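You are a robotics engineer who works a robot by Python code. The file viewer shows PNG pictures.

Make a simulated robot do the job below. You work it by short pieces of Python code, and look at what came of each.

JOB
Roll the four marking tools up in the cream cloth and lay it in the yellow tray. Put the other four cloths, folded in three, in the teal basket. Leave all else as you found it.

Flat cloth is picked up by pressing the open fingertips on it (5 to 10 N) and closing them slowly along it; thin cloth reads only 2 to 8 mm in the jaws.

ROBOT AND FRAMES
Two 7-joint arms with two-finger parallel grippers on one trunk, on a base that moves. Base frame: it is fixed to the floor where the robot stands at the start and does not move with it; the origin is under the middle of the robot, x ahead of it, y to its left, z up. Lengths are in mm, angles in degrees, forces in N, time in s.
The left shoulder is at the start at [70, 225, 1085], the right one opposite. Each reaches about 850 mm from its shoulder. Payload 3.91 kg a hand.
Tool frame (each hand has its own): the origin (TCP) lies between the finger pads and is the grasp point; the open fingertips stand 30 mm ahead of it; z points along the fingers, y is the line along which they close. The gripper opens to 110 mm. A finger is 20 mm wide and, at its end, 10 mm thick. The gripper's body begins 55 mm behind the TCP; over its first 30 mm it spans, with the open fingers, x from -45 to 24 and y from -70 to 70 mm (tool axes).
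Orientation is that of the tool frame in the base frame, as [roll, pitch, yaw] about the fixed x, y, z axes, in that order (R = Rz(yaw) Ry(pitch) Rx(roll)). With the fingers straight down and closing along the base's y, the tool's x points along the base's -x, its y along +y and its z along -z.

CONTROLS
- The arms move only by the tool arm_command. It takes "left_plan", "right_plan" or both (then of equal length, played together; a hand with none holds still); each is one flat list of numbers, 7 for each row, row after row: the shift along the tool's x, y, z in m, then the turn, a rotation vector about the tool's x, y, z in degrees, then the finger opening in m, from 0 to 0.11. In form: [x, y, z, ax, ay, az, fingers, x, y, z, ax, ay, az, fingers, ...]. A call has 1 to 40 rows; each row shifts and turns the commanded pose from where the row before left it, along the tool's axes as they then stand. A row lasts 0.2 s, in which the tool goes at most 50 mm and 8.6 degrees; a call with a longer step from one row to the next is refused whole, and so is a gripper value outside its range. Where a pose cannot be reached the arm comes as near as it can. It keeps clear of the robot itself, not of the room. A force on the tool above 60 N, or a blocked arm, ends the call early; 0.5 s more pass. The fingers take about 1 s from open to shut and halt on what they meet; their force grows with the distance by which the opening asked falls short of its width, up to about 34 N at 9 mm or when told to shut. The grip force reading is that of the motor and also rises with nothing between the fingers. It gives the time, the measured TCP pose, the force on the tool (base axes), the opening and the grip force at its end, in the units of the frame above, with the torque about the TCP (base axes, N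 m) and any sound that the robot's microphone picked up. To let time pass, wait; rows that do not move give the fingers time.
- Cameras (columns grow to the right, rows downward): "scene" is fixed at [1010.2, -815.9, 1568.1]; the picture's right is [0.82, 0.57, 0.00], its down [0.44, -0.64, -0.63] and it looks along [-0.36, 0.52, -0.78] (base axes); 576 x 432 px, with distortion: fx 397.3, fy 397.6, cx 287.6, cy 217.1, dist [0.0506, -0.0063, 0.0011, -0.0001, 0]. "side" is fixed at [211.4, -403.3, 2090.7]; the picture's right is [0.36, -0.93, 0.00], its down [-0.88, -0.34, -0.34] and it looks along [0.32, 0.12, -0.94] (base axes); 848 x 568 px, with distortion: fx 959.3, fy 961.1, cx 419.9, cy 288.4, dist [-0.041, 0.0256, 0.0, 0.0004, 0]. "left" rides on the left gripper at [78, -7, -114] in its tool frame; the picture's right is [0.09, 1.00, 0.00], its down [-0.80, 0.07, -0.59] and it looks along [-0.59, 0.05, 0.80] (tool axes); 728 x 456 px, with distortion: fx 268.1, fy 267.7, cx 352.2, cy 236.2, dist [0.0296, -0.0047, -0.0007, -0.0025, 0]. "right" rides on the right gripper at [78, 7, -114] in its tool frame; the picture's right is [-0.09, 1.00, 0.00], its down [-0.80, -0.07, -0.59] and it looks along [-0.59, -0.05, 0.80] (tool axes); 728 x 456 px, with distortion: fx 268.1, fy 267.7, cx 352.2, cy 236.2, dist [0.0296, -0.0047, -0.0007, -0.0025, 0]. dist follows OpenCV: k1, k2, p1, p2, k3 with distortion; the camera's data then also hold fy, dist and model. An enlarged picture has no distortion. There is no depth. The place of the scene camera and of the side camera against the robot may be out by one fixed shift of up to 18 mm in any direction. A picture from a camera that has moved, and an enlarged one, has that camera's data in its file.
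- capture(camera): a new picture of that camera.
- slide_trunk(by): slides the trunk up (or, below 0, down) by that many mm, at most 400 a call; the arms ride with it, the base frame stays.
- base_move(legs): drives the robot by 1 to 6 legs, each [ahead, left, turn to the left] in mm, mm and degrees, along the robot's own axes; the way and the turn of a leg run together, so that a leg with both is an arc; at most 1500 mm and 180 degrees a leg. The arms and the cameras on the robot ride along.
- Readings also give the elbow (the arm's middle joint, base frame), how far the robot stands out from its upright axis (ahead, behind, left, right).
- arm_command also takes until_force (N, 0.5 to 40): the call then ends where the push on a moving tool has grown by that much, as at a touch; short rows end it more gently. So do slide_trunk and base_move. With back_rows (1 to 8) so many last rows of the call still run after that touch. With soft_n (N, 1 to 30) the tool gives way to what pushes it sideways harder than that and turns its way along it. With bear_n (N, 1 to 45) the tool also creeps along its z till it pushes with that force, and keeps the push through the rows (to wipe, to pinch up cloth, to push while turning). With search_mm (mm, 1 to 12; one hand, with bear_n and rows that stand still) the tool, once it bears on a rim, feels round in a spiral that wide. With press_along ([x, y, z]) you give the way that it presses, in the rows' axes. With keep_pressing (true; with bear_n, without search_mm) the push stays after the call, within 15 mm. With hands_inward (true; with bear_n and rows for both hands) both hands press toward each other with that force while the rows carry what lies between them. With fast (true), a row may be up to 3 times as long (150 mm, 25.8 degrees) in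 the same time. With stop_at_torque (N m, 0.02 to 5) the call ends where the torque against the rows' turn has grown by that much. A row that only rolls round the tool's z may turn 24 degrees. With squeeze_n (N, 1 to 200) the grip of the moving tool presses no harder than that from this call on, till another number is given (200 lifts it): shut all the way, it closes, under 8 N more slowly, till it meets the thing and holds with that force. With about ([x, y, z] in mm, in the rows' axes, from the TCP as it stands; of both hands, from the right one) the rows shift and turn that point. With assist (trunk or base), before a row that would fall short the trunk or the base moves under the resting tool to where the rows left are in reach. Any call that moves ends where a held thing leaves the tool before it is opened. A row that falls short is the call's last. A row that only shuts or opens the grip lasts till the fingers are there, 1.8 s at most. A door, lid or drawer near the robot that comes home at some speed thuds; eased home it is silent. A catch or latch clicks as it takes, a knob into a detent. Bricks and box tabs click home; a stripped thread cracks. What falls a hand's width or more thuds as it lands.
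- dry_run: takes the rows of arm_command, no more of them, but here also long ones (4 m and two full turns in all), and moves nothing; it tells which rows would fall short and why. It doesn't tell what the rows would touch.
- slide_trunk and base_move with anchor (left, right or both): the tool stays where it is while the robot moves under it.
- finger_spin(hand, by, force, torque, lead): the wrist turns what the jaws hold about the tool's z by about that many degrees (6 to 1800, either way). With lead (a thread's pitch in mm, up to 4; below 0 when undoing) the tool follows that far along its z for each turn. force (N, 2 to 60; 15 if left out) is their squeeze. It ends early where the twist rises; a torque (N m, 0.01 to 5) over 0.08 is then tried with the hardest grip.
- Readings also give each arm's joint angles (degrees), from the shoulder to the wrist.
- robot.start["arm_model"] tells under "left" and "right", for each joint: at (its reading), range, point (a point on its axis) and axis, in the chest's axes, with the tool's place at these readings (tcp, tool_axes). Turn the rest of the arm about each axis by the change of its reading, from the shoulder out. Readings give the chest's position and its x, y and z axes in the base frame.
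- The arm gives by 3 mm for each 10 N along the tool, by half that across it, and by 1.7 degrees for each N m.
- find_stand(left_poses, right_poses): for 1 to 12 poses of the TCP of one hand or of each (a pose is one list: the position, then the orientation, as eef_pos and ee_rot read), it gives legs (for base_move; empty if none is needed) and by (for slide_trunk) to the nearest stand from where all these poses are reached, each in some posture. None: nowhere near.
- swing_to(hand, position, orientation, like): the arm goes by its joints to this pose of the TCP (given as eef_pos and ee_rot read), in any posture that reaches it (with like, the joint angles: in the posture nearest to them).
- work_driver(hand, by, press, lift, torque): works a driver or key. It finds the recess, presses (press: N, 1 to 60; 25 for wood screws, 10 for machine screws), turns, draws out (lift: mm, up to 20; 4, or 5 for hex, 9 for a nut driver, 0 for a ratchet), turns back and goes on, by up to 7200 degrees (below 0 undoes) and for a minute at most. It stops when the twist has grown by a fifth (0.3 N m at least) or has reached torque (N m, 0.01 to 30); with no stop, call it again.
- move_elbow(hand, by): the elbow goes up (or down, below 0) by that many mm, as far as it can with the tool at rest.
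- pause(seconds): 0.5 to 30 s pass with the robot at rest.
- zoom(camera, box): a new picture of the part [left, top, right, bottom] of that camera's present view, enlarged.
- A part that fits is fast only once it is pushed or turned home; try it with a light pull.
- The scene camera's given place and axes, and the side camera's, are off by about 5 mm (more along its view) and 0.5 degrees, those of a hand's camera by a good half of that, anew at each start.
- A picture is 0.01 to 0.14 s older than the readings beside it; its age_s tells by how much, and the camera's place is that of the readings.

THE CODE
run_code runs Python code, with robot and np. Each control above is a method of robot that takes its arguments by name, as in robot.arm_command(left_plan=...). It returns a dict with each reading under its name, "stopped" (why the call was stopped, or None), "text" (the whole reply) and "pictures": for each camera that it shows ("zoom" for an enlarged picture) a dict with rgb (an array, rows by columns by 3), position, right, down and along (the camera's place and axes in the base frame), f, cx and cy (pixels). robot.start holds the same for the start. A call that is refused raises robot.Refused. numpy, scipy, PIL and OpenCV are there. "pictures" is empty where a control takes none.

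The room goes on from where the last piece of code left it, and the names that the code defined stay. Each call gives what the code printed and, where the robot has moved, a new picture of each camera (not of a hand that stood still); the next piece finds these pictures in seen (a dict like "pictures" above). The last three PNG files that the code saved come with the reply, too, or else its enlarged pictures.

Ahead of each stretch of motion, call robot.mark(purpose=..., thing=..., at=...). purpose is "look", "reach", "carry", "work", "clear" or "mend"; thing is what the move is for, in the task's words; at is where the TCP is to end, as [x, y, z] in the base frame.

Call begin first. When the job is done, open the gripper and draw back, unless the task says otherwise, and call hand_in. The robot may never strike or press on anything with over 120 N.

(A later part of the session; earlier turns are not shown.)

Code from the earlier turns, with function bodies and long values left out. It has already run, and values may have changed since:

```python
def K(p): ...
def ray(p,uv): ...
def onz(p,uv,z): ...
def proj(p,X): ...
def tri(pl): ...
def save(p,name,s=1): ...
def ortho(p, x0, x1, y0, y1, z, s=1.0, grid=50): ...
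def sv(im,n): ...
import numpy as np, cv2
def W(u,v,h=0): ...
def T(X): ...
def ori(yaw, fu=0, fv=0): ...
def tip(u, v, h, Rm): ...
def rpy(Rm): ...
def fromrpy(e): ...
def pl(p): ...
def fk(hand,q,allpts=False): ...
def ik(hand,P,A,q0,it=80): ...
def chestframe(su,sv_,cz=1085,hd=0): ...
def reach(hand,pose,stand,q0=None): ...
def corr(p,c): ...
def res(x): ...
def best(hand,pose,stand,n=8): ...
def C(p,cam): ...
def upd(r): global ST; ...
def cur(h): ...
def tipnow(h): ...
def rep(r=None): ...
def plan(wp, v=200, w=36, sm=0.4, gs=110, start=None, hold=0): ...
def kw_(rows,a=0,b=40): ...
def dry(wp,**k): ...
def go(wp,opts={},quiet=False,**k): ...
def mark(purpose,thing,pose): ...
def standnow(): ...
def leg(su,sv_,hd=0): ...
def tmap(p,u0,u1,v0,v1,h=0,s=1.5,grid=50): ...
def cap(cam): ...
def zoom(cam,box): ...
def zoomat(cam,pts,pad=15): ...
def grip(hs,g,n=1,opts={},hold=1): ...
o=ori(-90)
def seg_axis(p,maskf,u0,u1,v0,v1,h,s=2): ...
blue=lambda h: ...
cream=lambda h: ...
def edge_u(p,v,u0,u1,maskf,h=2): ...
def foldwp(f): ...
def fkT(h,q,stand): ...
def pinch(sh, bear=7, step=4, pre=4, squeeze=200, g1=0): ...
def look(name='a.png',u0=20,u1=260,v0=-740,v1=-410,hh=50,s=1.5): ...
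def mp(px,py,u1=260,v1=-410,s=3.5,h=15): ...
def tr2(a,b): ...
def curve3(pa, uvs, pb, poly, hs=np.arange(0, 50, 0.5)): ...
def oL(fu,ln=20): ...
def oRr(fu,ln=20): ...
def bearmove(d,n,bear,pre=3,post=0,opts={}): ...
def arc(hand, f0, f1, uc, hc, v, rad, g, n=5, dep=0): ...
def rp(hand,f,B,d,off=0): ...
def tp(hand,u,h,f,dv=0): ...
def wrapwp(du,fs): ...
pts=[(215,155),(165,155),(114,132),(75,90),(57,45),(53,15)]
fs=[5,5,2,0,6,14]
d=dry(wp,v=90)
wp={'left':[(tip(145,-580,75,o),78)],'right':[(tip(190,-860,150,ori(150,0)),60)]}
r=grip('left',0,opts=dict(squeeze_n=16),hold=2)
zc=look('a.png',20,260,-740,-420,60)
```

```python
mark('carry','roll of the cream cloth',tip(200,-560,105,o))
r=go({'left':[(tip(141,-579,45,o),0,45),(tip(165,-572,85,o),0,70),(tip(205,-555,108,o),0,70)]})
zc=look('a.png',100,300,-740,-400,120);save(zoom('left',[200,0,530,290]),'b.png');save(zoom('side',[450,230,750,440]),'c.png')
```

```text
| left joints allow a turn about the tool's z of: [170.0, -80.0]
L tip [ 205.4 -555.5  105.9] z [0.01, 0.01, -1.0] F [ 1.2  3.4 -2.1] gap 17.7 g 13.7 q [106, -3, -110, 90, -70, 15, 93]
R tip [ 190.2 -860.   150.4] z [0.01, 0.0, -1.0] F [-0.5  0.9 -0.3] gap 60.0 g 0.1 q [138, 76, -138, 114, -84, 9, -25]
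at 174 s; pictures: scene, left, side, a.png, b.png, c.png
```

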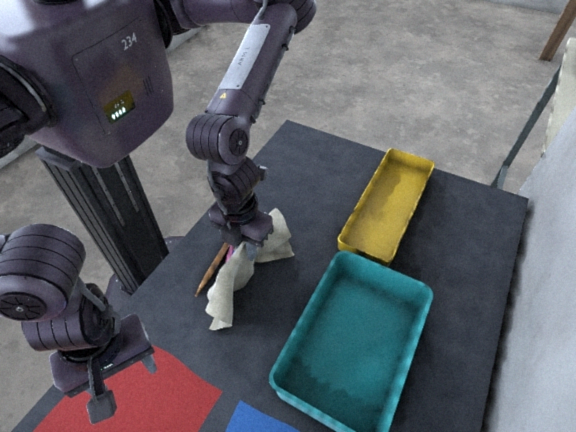

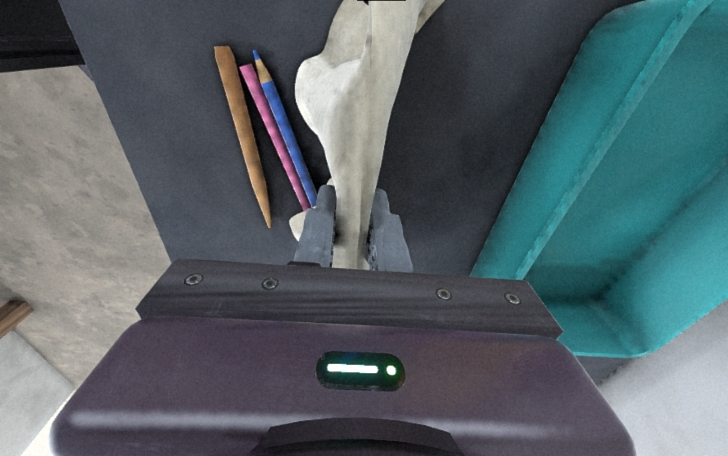

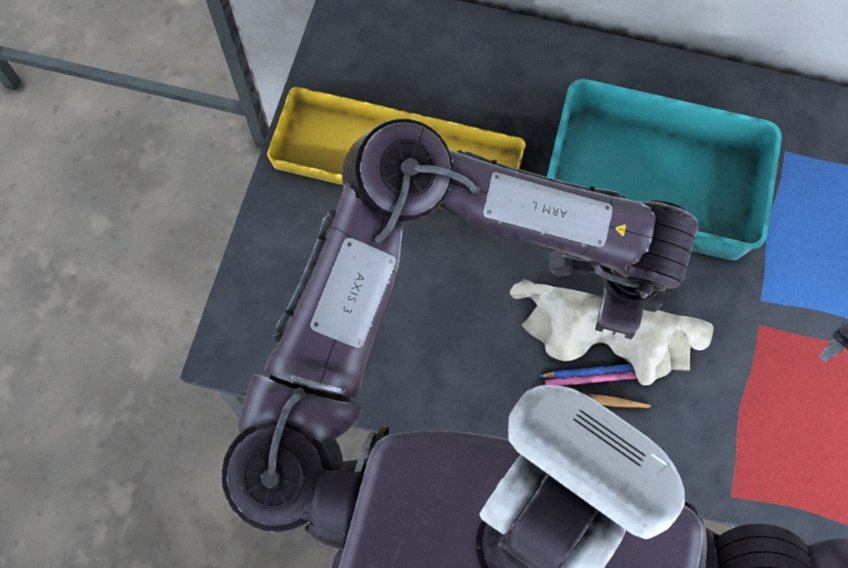

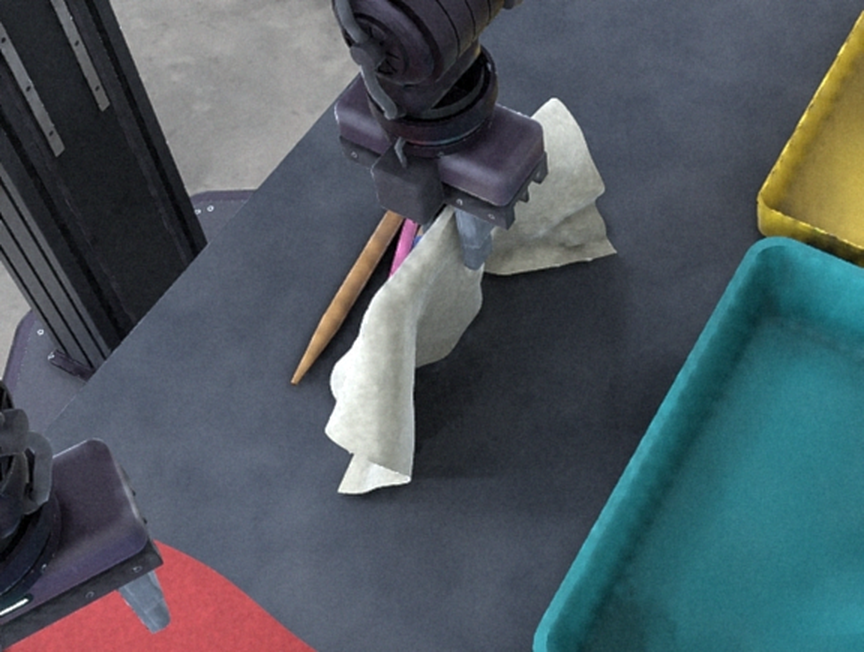

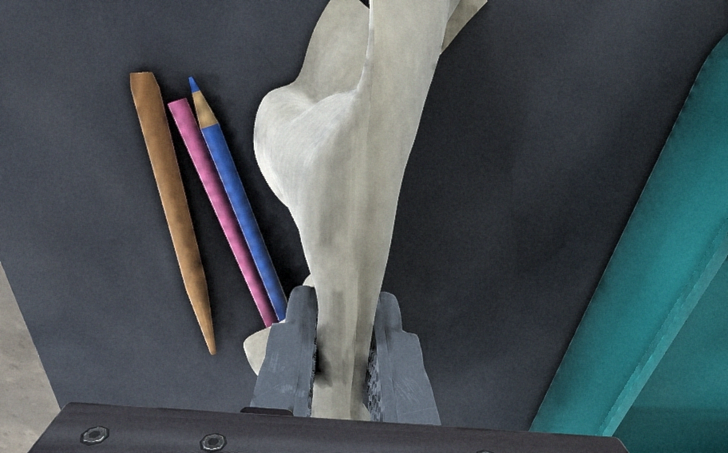

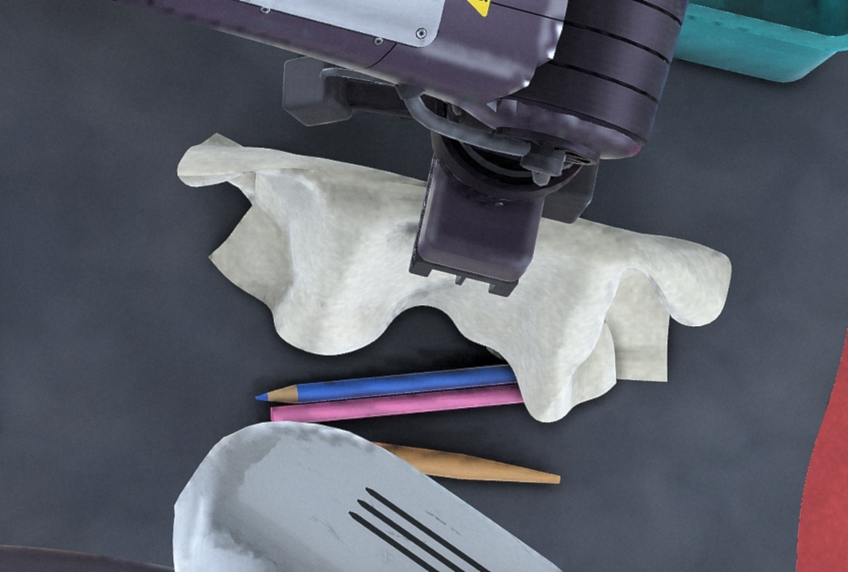

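```python
def rng_f(hand,u,v,h,yaw,stand,fs=range(-60,75,10),m=4):
    ok=[]
    for f in fs:
        b=best(hand,tip(u,v,h,ori(yaw,f)),stand)
        if b is not None and b[0]>=m: ok.append(f)
    return (min(ok),max(ok)) if ok else None
for stand_ in[(-250,-310,1199),(-280,-310,1150)]:
    print(stand_)
    for u in(20,160,320,410):
        print('  u',u,'L',rng_f('left',u,-105,8,-180,stand_),'R',rng_f('right',u,-325,8,180,stand_))
zc=zoomat('scene',[(100,-400,0),(300,-400,0),(100,-740,0),(300,-740,0),(200,-500,140)],5);save(zc,'a.png',1.5)
```

```text
(-250, -310, 1199)
  u 20 L (-50, 60) R (-60, 50)
  u 160 L (-40, 70) R (-30, 70)
  u 320 L (-10, 70) R (-10, 70)
  u 410 L (0, 70) R (0, 70)
(-280, -310, 1150)
  u 20 L (-50, 0) R (-60, 50)
  u 160 L (-30, 60) R (-30, 70)
  u 320 L (-10, 70) R (0, 70)
  u 410 L (0, 70) R (10, 70)
at 174 s; pictures: a.png
```

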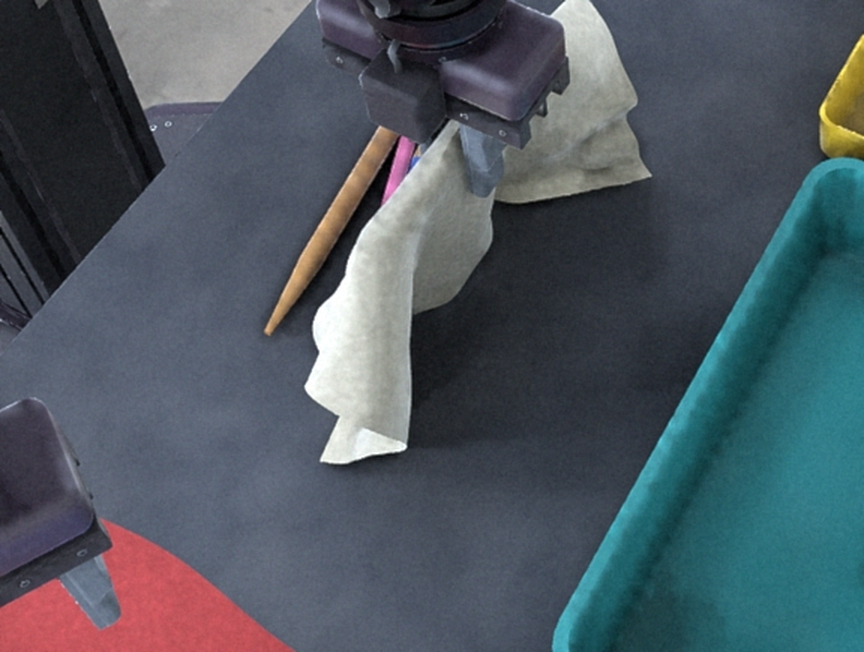

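```python
mark('mend','cream cloth',tip(365,-215,178,o))
r=go({'left':[(tip(235,-545,165,o),0,100),(tip(300,-385,180,o),0,140)]},quiet=True)
r=upd(robot.base_move(legs=[leg(-245,-315)]));print(standnow(),r['stopped'])
r=go({'left':[(tip(362,-215,178,ori(-90,8)),0,100)]})
save(zoomat('scene',[(250,-40,0),(420,-40,0),(250,-400,0),(420,-400,0),(350,-40,200)],5),'a.png',1.5)
```

```text
(array([-242.3, -322.3]), 0.15000000000000036, 1194.2) None
  | left joints allow a turn about the tool's z of: [250.0, -120.0]
L tip [ 362.2 -214.   177.9] z [0.14, -0.0, -0.99] F [ 1.   3.4 -1.8] gap 17.7 g 13.9 q [116, 15, -123, 76, -66, 23, 60]
R tip [ 157.9 -701.5  150.6] z [0.01, 0.0, -1.0] F [-1.1  0.8 -0.9] gap 60.0 g 0.0 q [138, 76, -138, 115, -84, 9, -25]
at 185 s; pictures: scene, right, left, side, a.png
```

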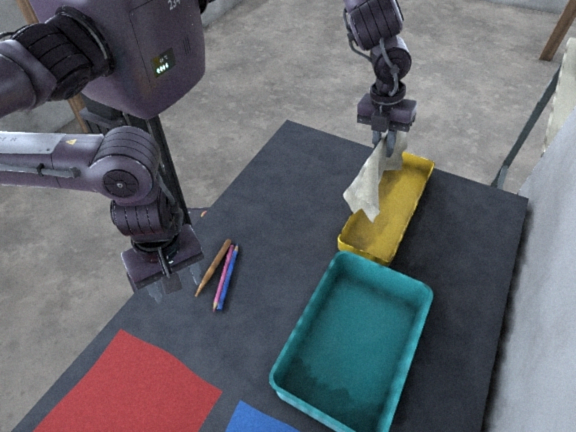

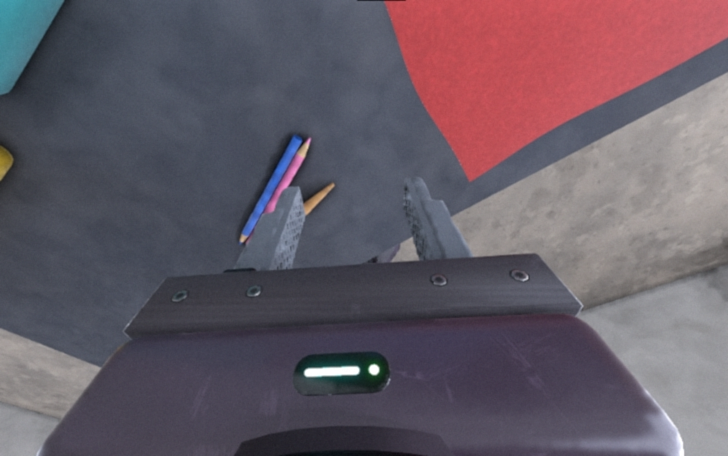

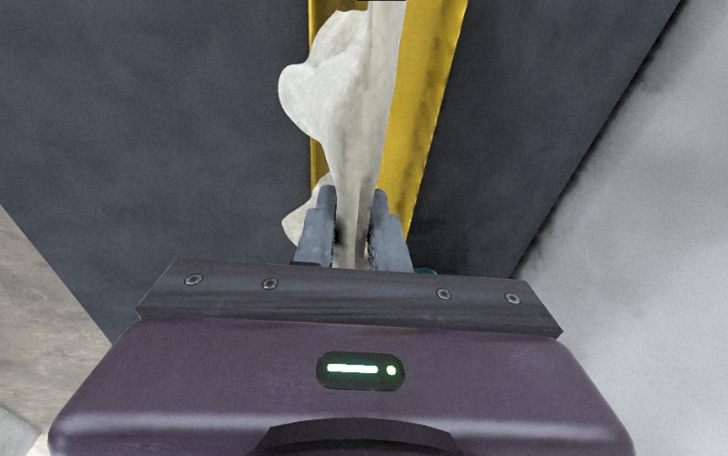

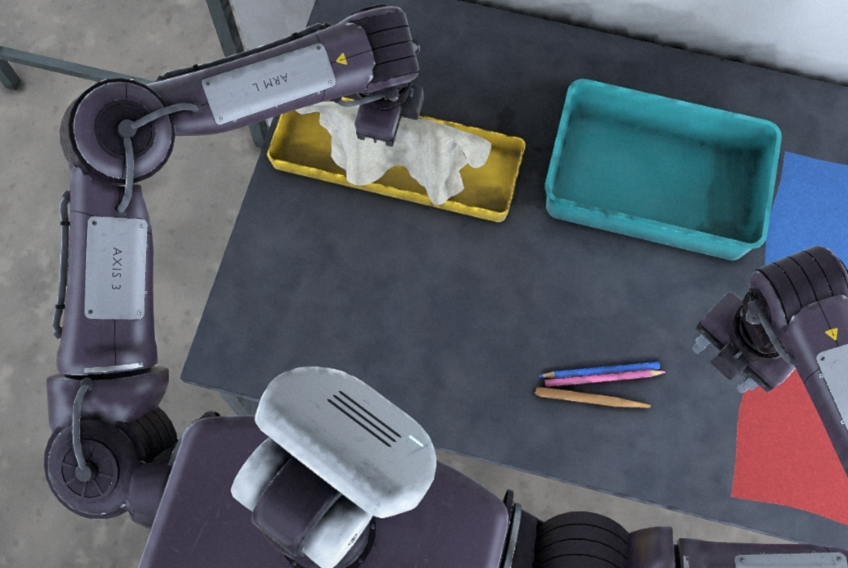

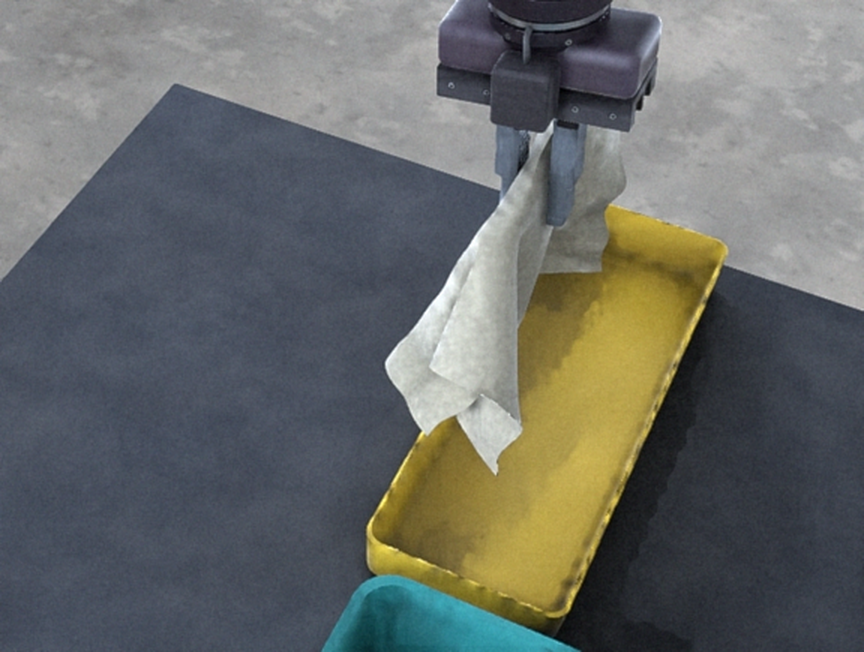

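```python
mark('mend','cream cloth',tip(150,-215,20,ori(-90,32)))
r=go({'left':[(tip(352,-215,135,ori(-90,10)),0),(tip(300,-215,85,ori(-90,18)),0),(tip(225,-215,35,ori(-90,28)),0),(tip(150,-215,19,ori(-90,32)),0)]},v=110)
save(zoomat('scene',[(100,-40,0),(380,-40,0),(100,-400,0),(380,-400,0),(150,-40,100)],5),'a.png',1.5);save(zoom('side',[240,150,530,390]),'b.png')
```

```text
| left joints allow a turn about the tool's z of: [290.0, -90.0]
L tip [ 150.2 -215.2   18.4] z [0.53, 0.0, -0.85] F [ 0.8  1.5 -0.2] gap 17.7 g 13.3 q [94, 24, -127, 128, -64, -49, 101]
R tip [ 157.9 -701.6  150.5] z [0.01, 0.0, -1.0] F [-1.   0.7 -0.5] gap 60.0 g 0.0 q [138, 76, -138, 114, -84, 9, -25]
at 189 s; pictures: scene, left, side, a.png, b.png
```

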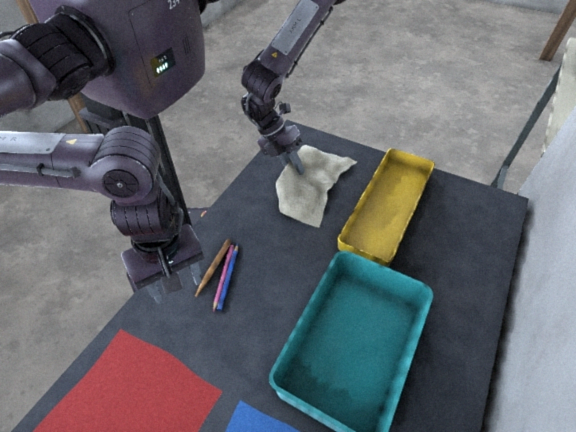

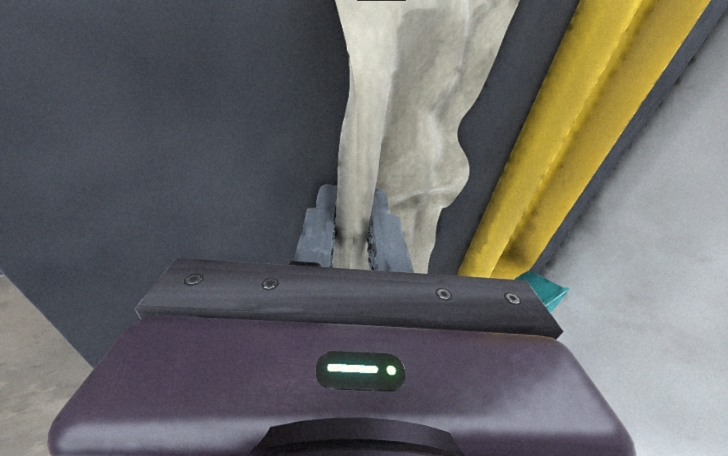

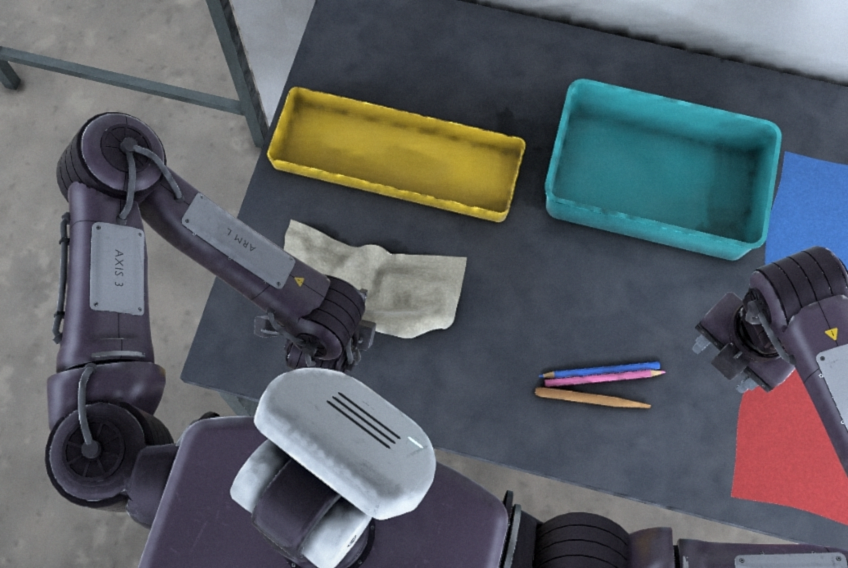

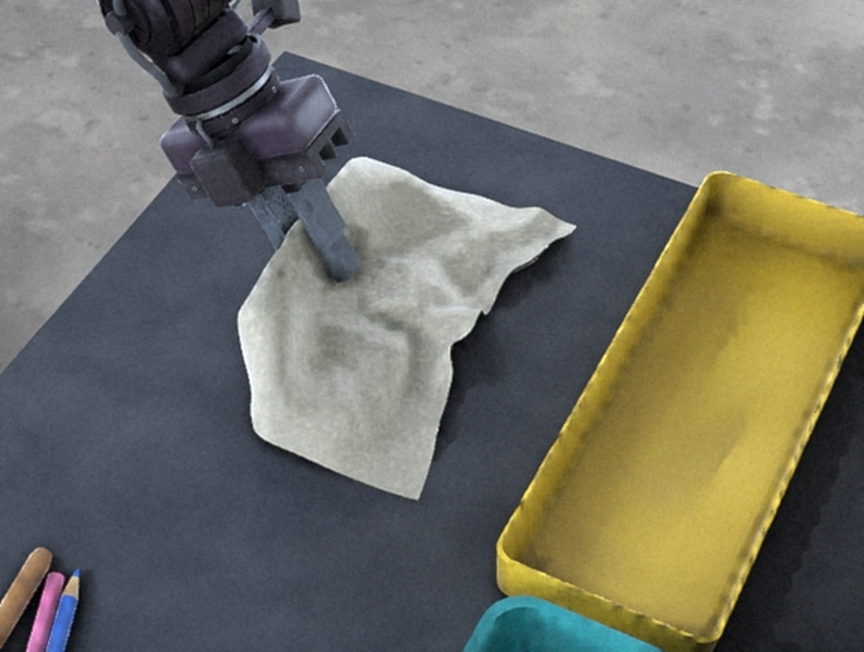

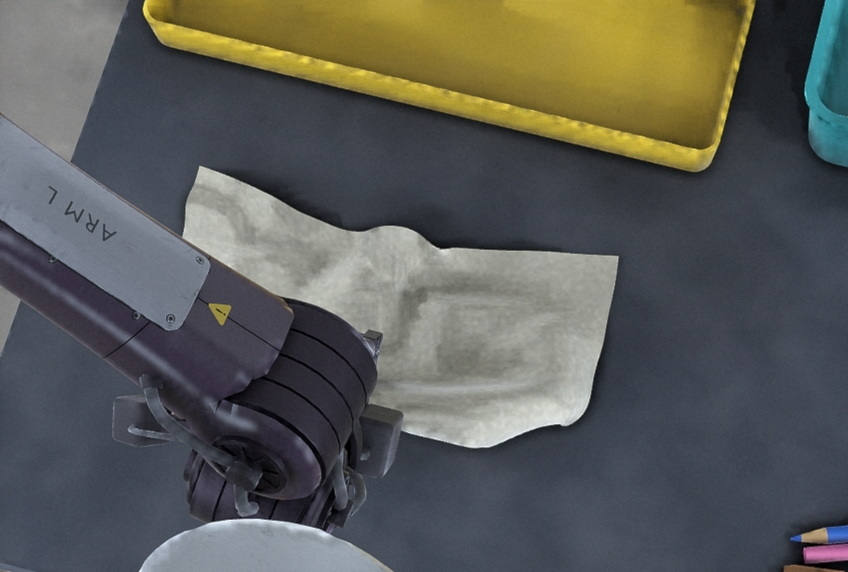

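```python
mark('clear','cream cloth',tip(125,-215,75,ori(-90,25)))
r=go({'left':[(tip(153,-215,22,ori(-90,32)),34,30),(tip(128,-212,70,ori(-92,26)),40,80)]},gs=50,quiet=True)
mark('reach','far edge of the cream cloth',tip(262,-112,70,ori(-180,-5)))
r=go({'left':[(tip(250,-112,85,ori(-180,-5)),48)],'right':[(tip(252,-316,85,ori(180,-5)),48)]},v=170,w=40)
zs_=zoom('side',[240,150,530,390]);sv(tmap(zs_,80,340,-400,-30,3,2.5,20),'b.png')
save(zoom('left',[230,60,530,280]),'a.png');save(zoom('right',[200,60,500,280]),'c.png')
```

```text
| left joints allow a turn about the tool's z of: [140.0, -210.0]
  | right joints allow a turn about the tool's z of: [190.0, -180.0]
L tip [ 249.7 -113.    84.6] z [-0.09, -0.01, -1.0] F [1.5 3.7 0.5] gap 46.4 g 0.1 q [108, 35, -125, 94, -68, 17, -34]
R tip [ 252.1 -316.6   84.9] z [-0.09, -0.01, -1.0] F [-0.9  0.4 -1.4] gap 48.1 g 0.1 q [106, 2, -122, 79, -63, 26, -13]
at 195 s; pictures: scene, right, left, side, b.png, a.png, c.png
```

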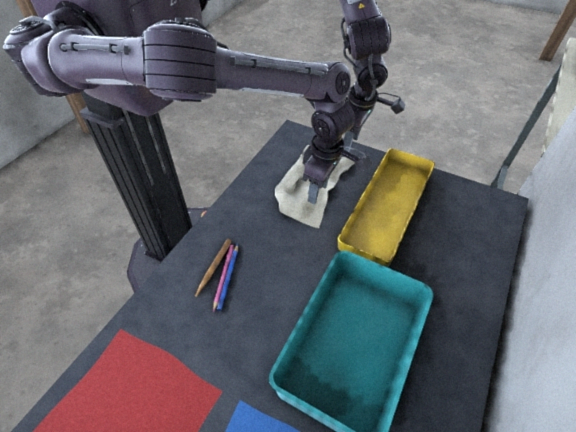

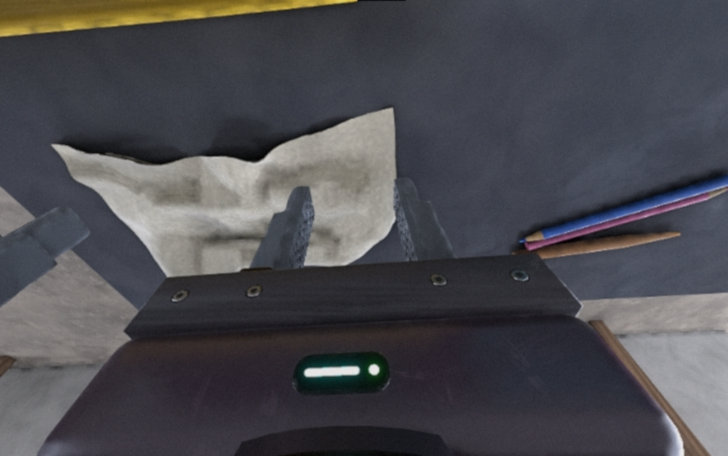

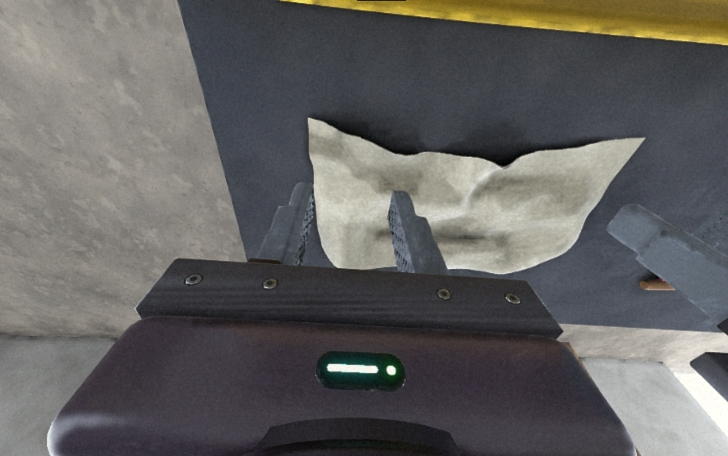

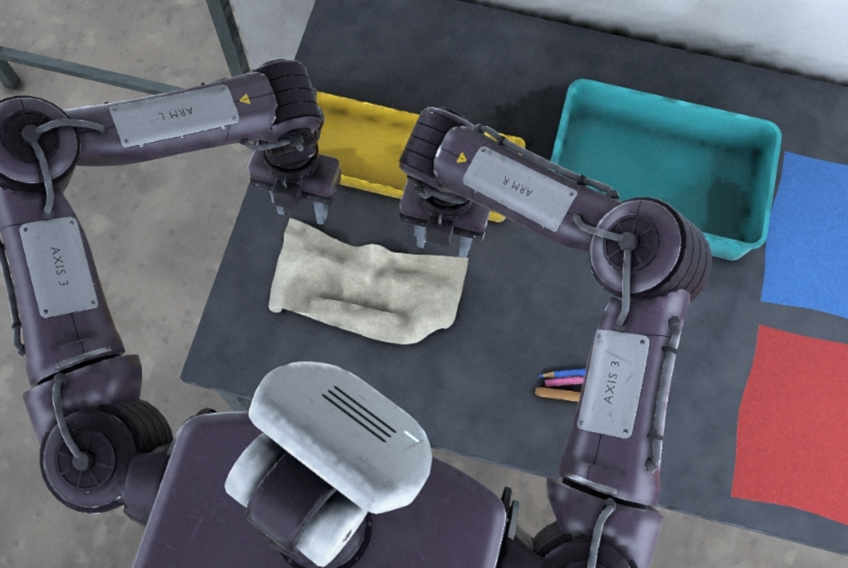

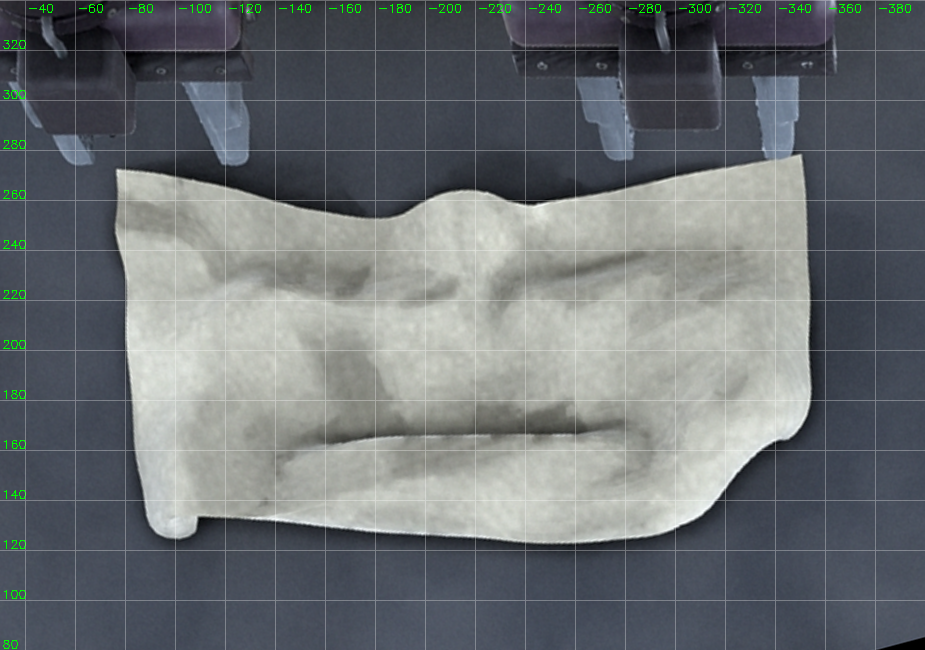

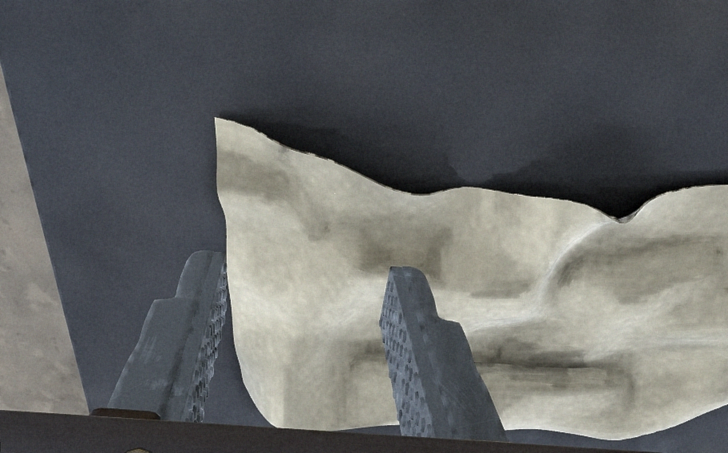

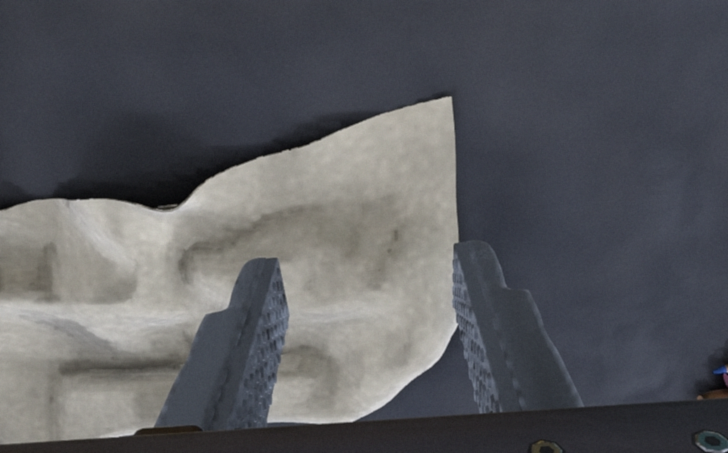

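```python
zl=zoom('left',[230,60,530,280]);zr=zoom('right',[200,60,500,280])
def mp2(px,py): return proj(zs_,[W(340-py/2.5,-30-px/2.5,3)])[0]
edge=[mp2(*p) for p in[(117,170),(150,172),(200,181),(250,193),(300,207),(350,216),(390,217),(430,198),(470,190),(520,205),(560,203),(620,191),(680,176),(740,166),(802,155)]]
print(curve3(zl,[(217,118),(255,127),(290,149),(330,160),(375,182),(420,194)],zs_,edge,np.arange(-2,40,.5)))
print(curve3(zr,[(452,97),(410,105),(370,118),(320,138),(260,157)],zs_,edge,np.arange(-2,40,.5)))
```

```text
[[ 268.3  -78.4   12.     1.3]
 [ 267.   -92.3   14.     0.1]
 [ 262.4 -105.4   20.     0.2]
 [ 259.6 -120.3   20.     0.2]
 [ 254.2 -137.5   23.5    0.3]
 [ 249.8 -155.7   21.     0.1]]
[[ 279.  -351.3    0.5    1. ]
 [ 277.  -335.8   -1.5    0.2]
 [ 274.1 -320.5   -0.5    0.1]
 [ 269.5 -300.8    2.5    0.1]
 [ 263.9 -276.2    1.     0.2]]
at 195 s; pictures: 262_zoom.png, 263_zoom.png
```

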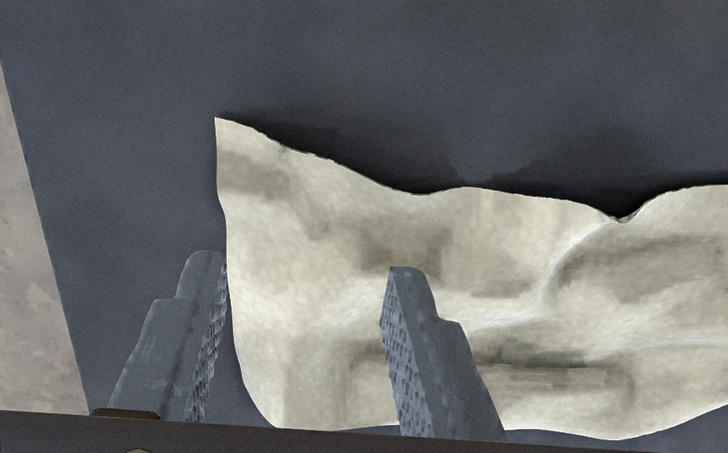

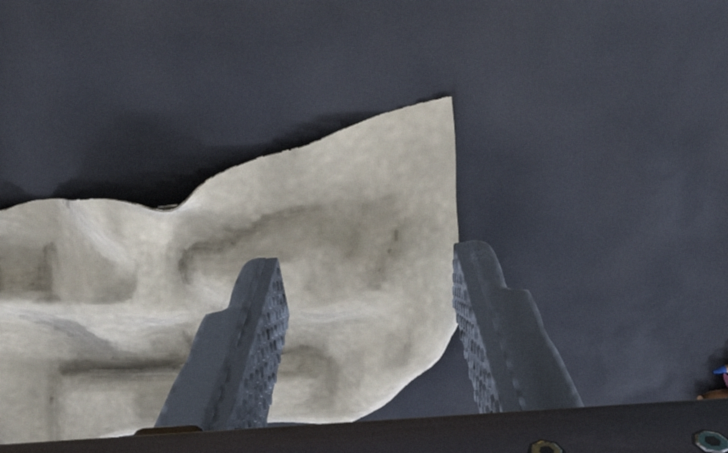

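```python
aL=ori(-194,0);aR=ori(190,0)
mark('reach','far edge of the cream cloth',tip(259,-112,4,aL))
r=go({'left':[(tip(258.5,-112,45,aL),46),(tip(258.5,-112,6.5,aL),46,50)],'right':[(tip(271.5,-316,45,aR),46),(tip(271.5,-316,6,aR),46,50)]},v=100)
save(zoom('left',[230,110,480,280]),'b.png');save(zoom('right',[230,110,480,280]),'c.png')
```

```text
| left joints allow a turn about the tool's z of: [130.0, -230.0]
  | right joints allow a turn about the tool's z of: [210.0, -160.0]
L tip [ 258.5 -111.8    6.5] z [-0.0, 0.0, -1.0] F [ 2.2  3.5 -0.2] gap 46.4 g 0.1 q [98, 35, -126, 91, -59, 6, -48]
R tip [ 272.1 -315.9    6. ] z [0.0, 0.0, -1.0] F [ 0.3 -0.4 -0.6] gap 45.2 g 0.0 q [98, 0, -128, 74, -54, 17, -22]
at 197 s; pictures: scene, right, left, side, b.png, c.png
```

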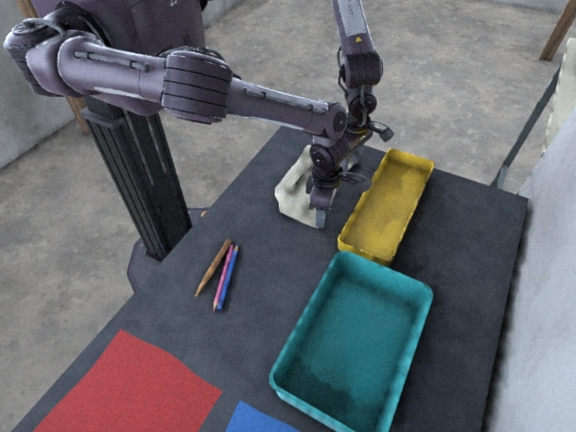

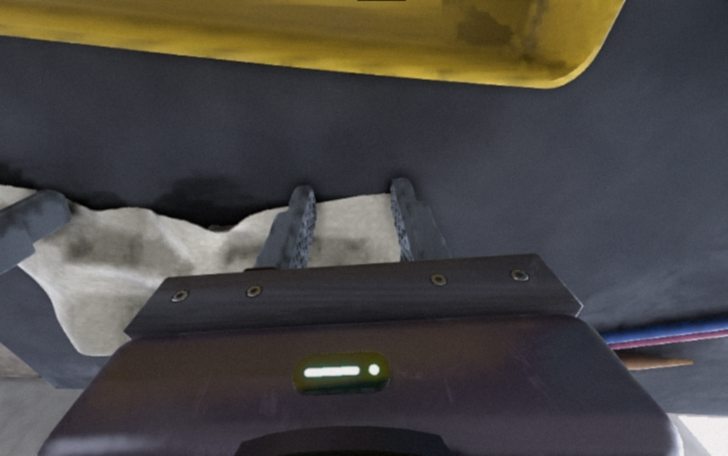

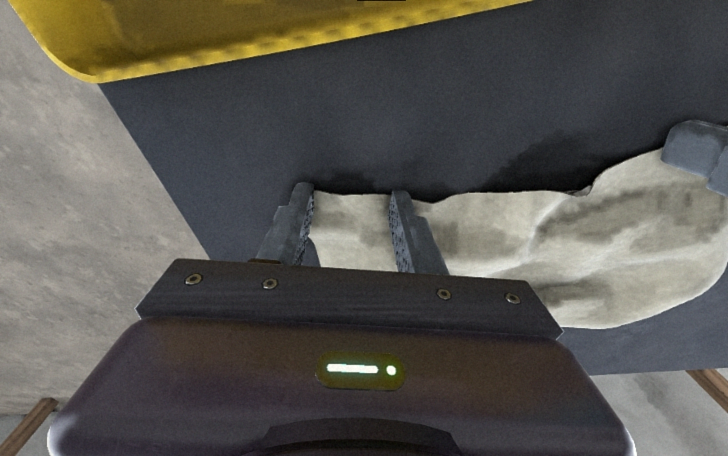

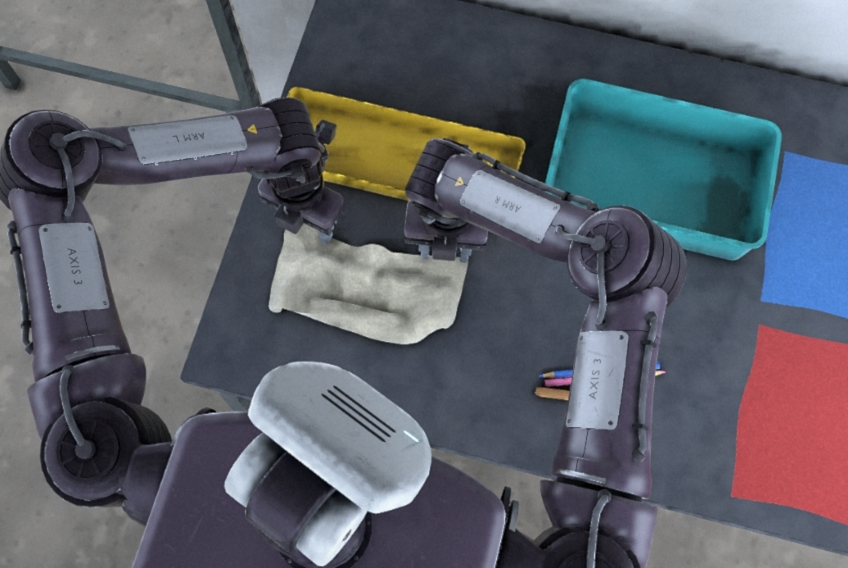

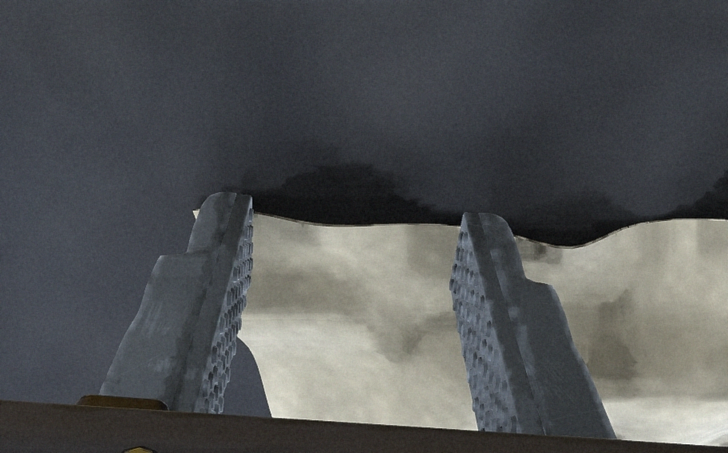

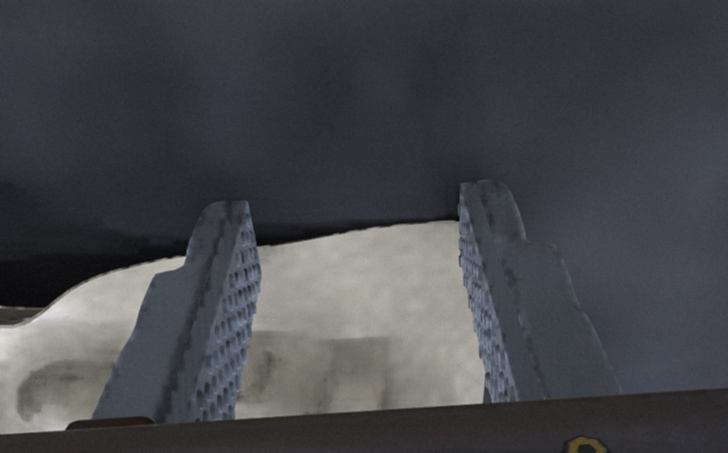

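```python
mark('work','far edge of the cream cloth',tip(256,-123,4,aL))
r=pinch({'left':(-2.5,-11),'right':(-2,11)},bear=6,step=6.6,pre=3)
save(zoom('left',[230,110,480,280]),'b.png');save(zoom('right',[230,110,480,280]),'c.png')
```

```text
| left joints allow a turn about the tool's z of: [130.0, -230.0]
  | right joints allow a turn about the tool's z of: [210.0, -160.0]
L tip [ 256.4 -121.7    9.1] z [0.0, 0.01, -1.0] F [ 2.2  5.4 11.4] gap 1.7 g 34.1 q [98, 34, -125, 92, -60, 5, -47]
R tip [ 270.1 -304.9    3.5] z [-0.0, 0.0, -1.0] F [-0.7 -1.6  7.1] gap 1.7 g 33.9 q [97, -3, -128, 72, -55, 18, -22]
at 200 s; pictures: scene, right, left, side, b.png, c.png
```

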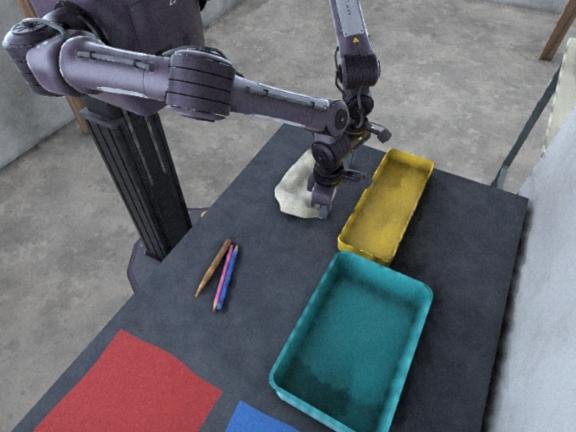

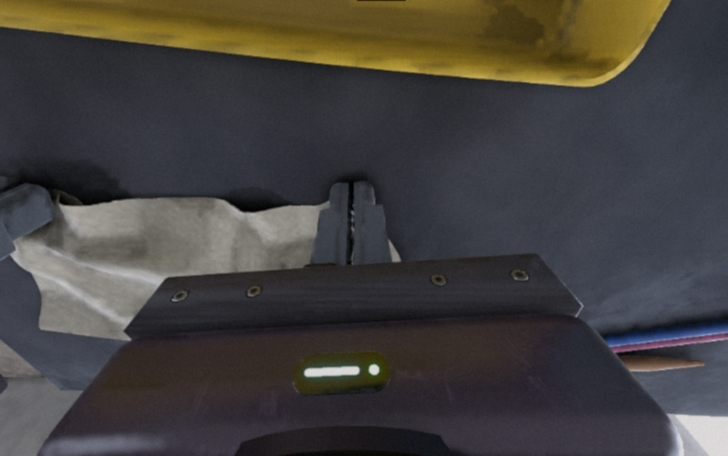

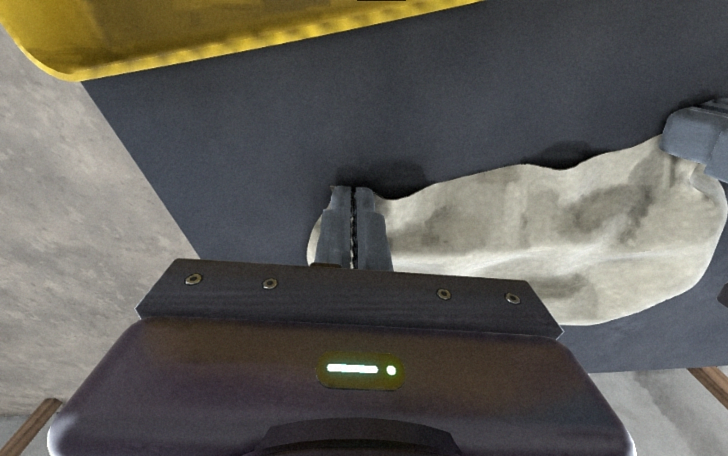

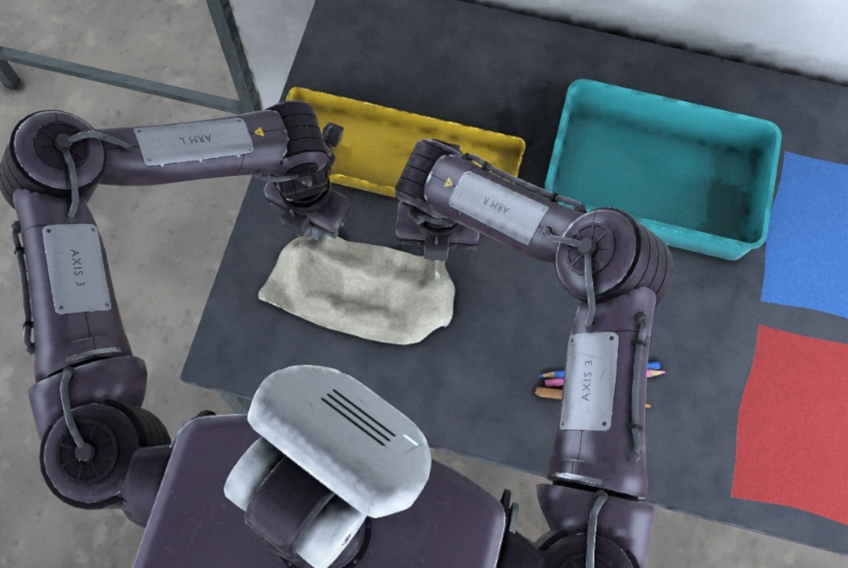

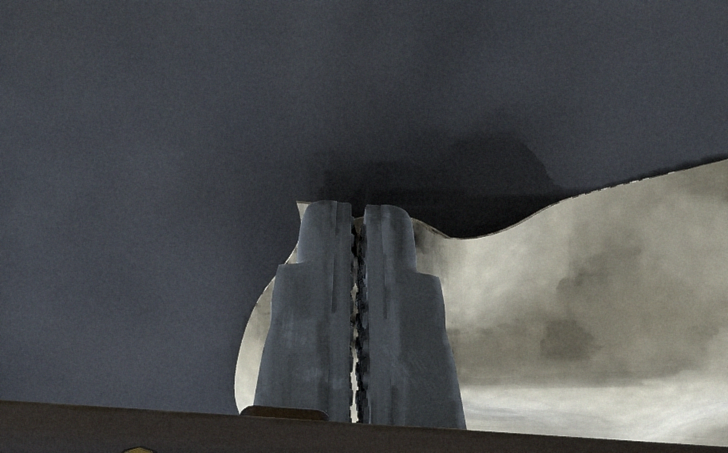

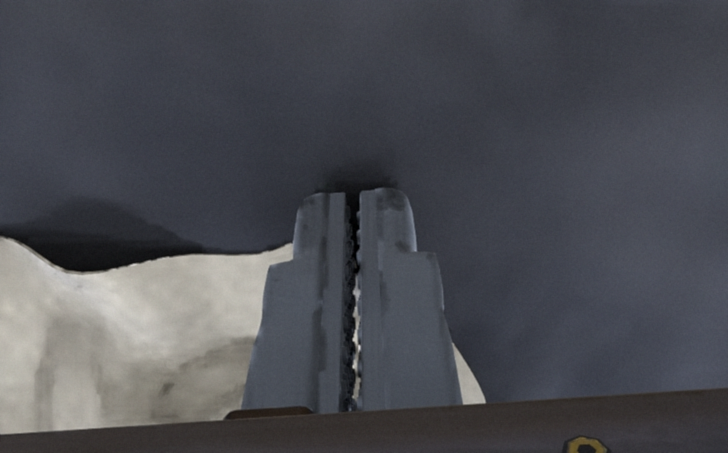

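```python
mark('mend','top half of the cream cloth',tip(165,-122,128,ori(-184,10)))
wp={'left':[(tip(254,-122,40,ori(-191,0)),0),(tip(222,-122,98,ori(-186,4)),0),(tip(165,-122,128,ori(-182,10)),0)],
    'right':[(tip(266,-305,38,ori(188,0)),0),(tip(230,-307,98,ori(184,4)),0),(tip(168,-308,126,ori(181,10)),0)]}
r=go(wp,v=90)
save(zoom('left',[200,0,600,280]),'b.png');save(zoom('right',[120,0,520,280]),'c.png')
for e in[(25,25),(10,15),(0,10)]:
  dry({'left':[(tip(105,-122,125,ori(-180,12)),0),(tip(50,-122,80,ori(-180,15)),0),(tip(e[0],-122,18,ori(-180,e[1])),0)],'right':[(tip(105,-308,125,ori(180,12)),0),(tip(50,-308,80,ori(180,15)),0),(tip(e[0],-308,18,ori(180,e[1])),0)]})
```

```text
| left joints allow a turn about the tool's z of: [160.0, -190.0]
  | right joints allow a turn about the tool's z of: [160.0, -200.0]
L tip [ 164.4 -122.4  123.6] z [0.17, -0.01, -0.99] F [ 1.1  3.1 -1. ] gap 1.7 g 33.2 q [114, 53, -119, 129, -71, -4, -19]
R tip [ 167.5 -308.4  123.5] z [0.17, -0.0, -0.99] F [ 0.8 -0.6 -0.2] gap 1.7 g 33.8 q [113, 9, -113, 111, -66, 4, 10]
dry 8 rows: left hand would fall short: row 4, 5, 6, 7, 8 (row 4: joint 4 at its end (1 is at the shoulder); short by 18.0 mm and 1.0 degrees; the last pose is in reach with the trunk moved by 50.0 mm; with assist the robot looks for a place from which the rows are in reach)
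right hand would fall short: row 6, 7, 8 (row 6: the arm would meet the robot's body; short by 7.0 mm and 1.0 degrees; the last pose is in reach with the trunk moved by 50.0 mm; with assist the robot looks for a place from which the rows are in reach)
dry 8 rows: left hand would fall short: row 4, 5, 6 (row 4: joint 4 at its end (1 is at the shoulder); short by 18.0 mm and 1.0 degrees; the last pose is in reach with the trunk moved by 50.0 mm; with assist the robot looks for a place from which the rows are in reach)
right hand would fall short: row 7 (row 7: the arm would meet the robot's body; short by 6.0 mm and 0.0 degrees; another posture of the arm reaches the last pose; with assist the robot looks for a place from which the rows are in reach)
dry 8 rows: left hand would fall short: row 4, 5, 6 (row 4: joint 4, 5 at its end (1 is at the shoulder); short by 18.0 mm and 1.0 degrees; the last pose is in reach with the trunk moved by 50.0 mm; with assist the robot looks for a place from which the rows are in reach)
at 204 s; pictures: scene, right, left, side, b.png, c.png
```

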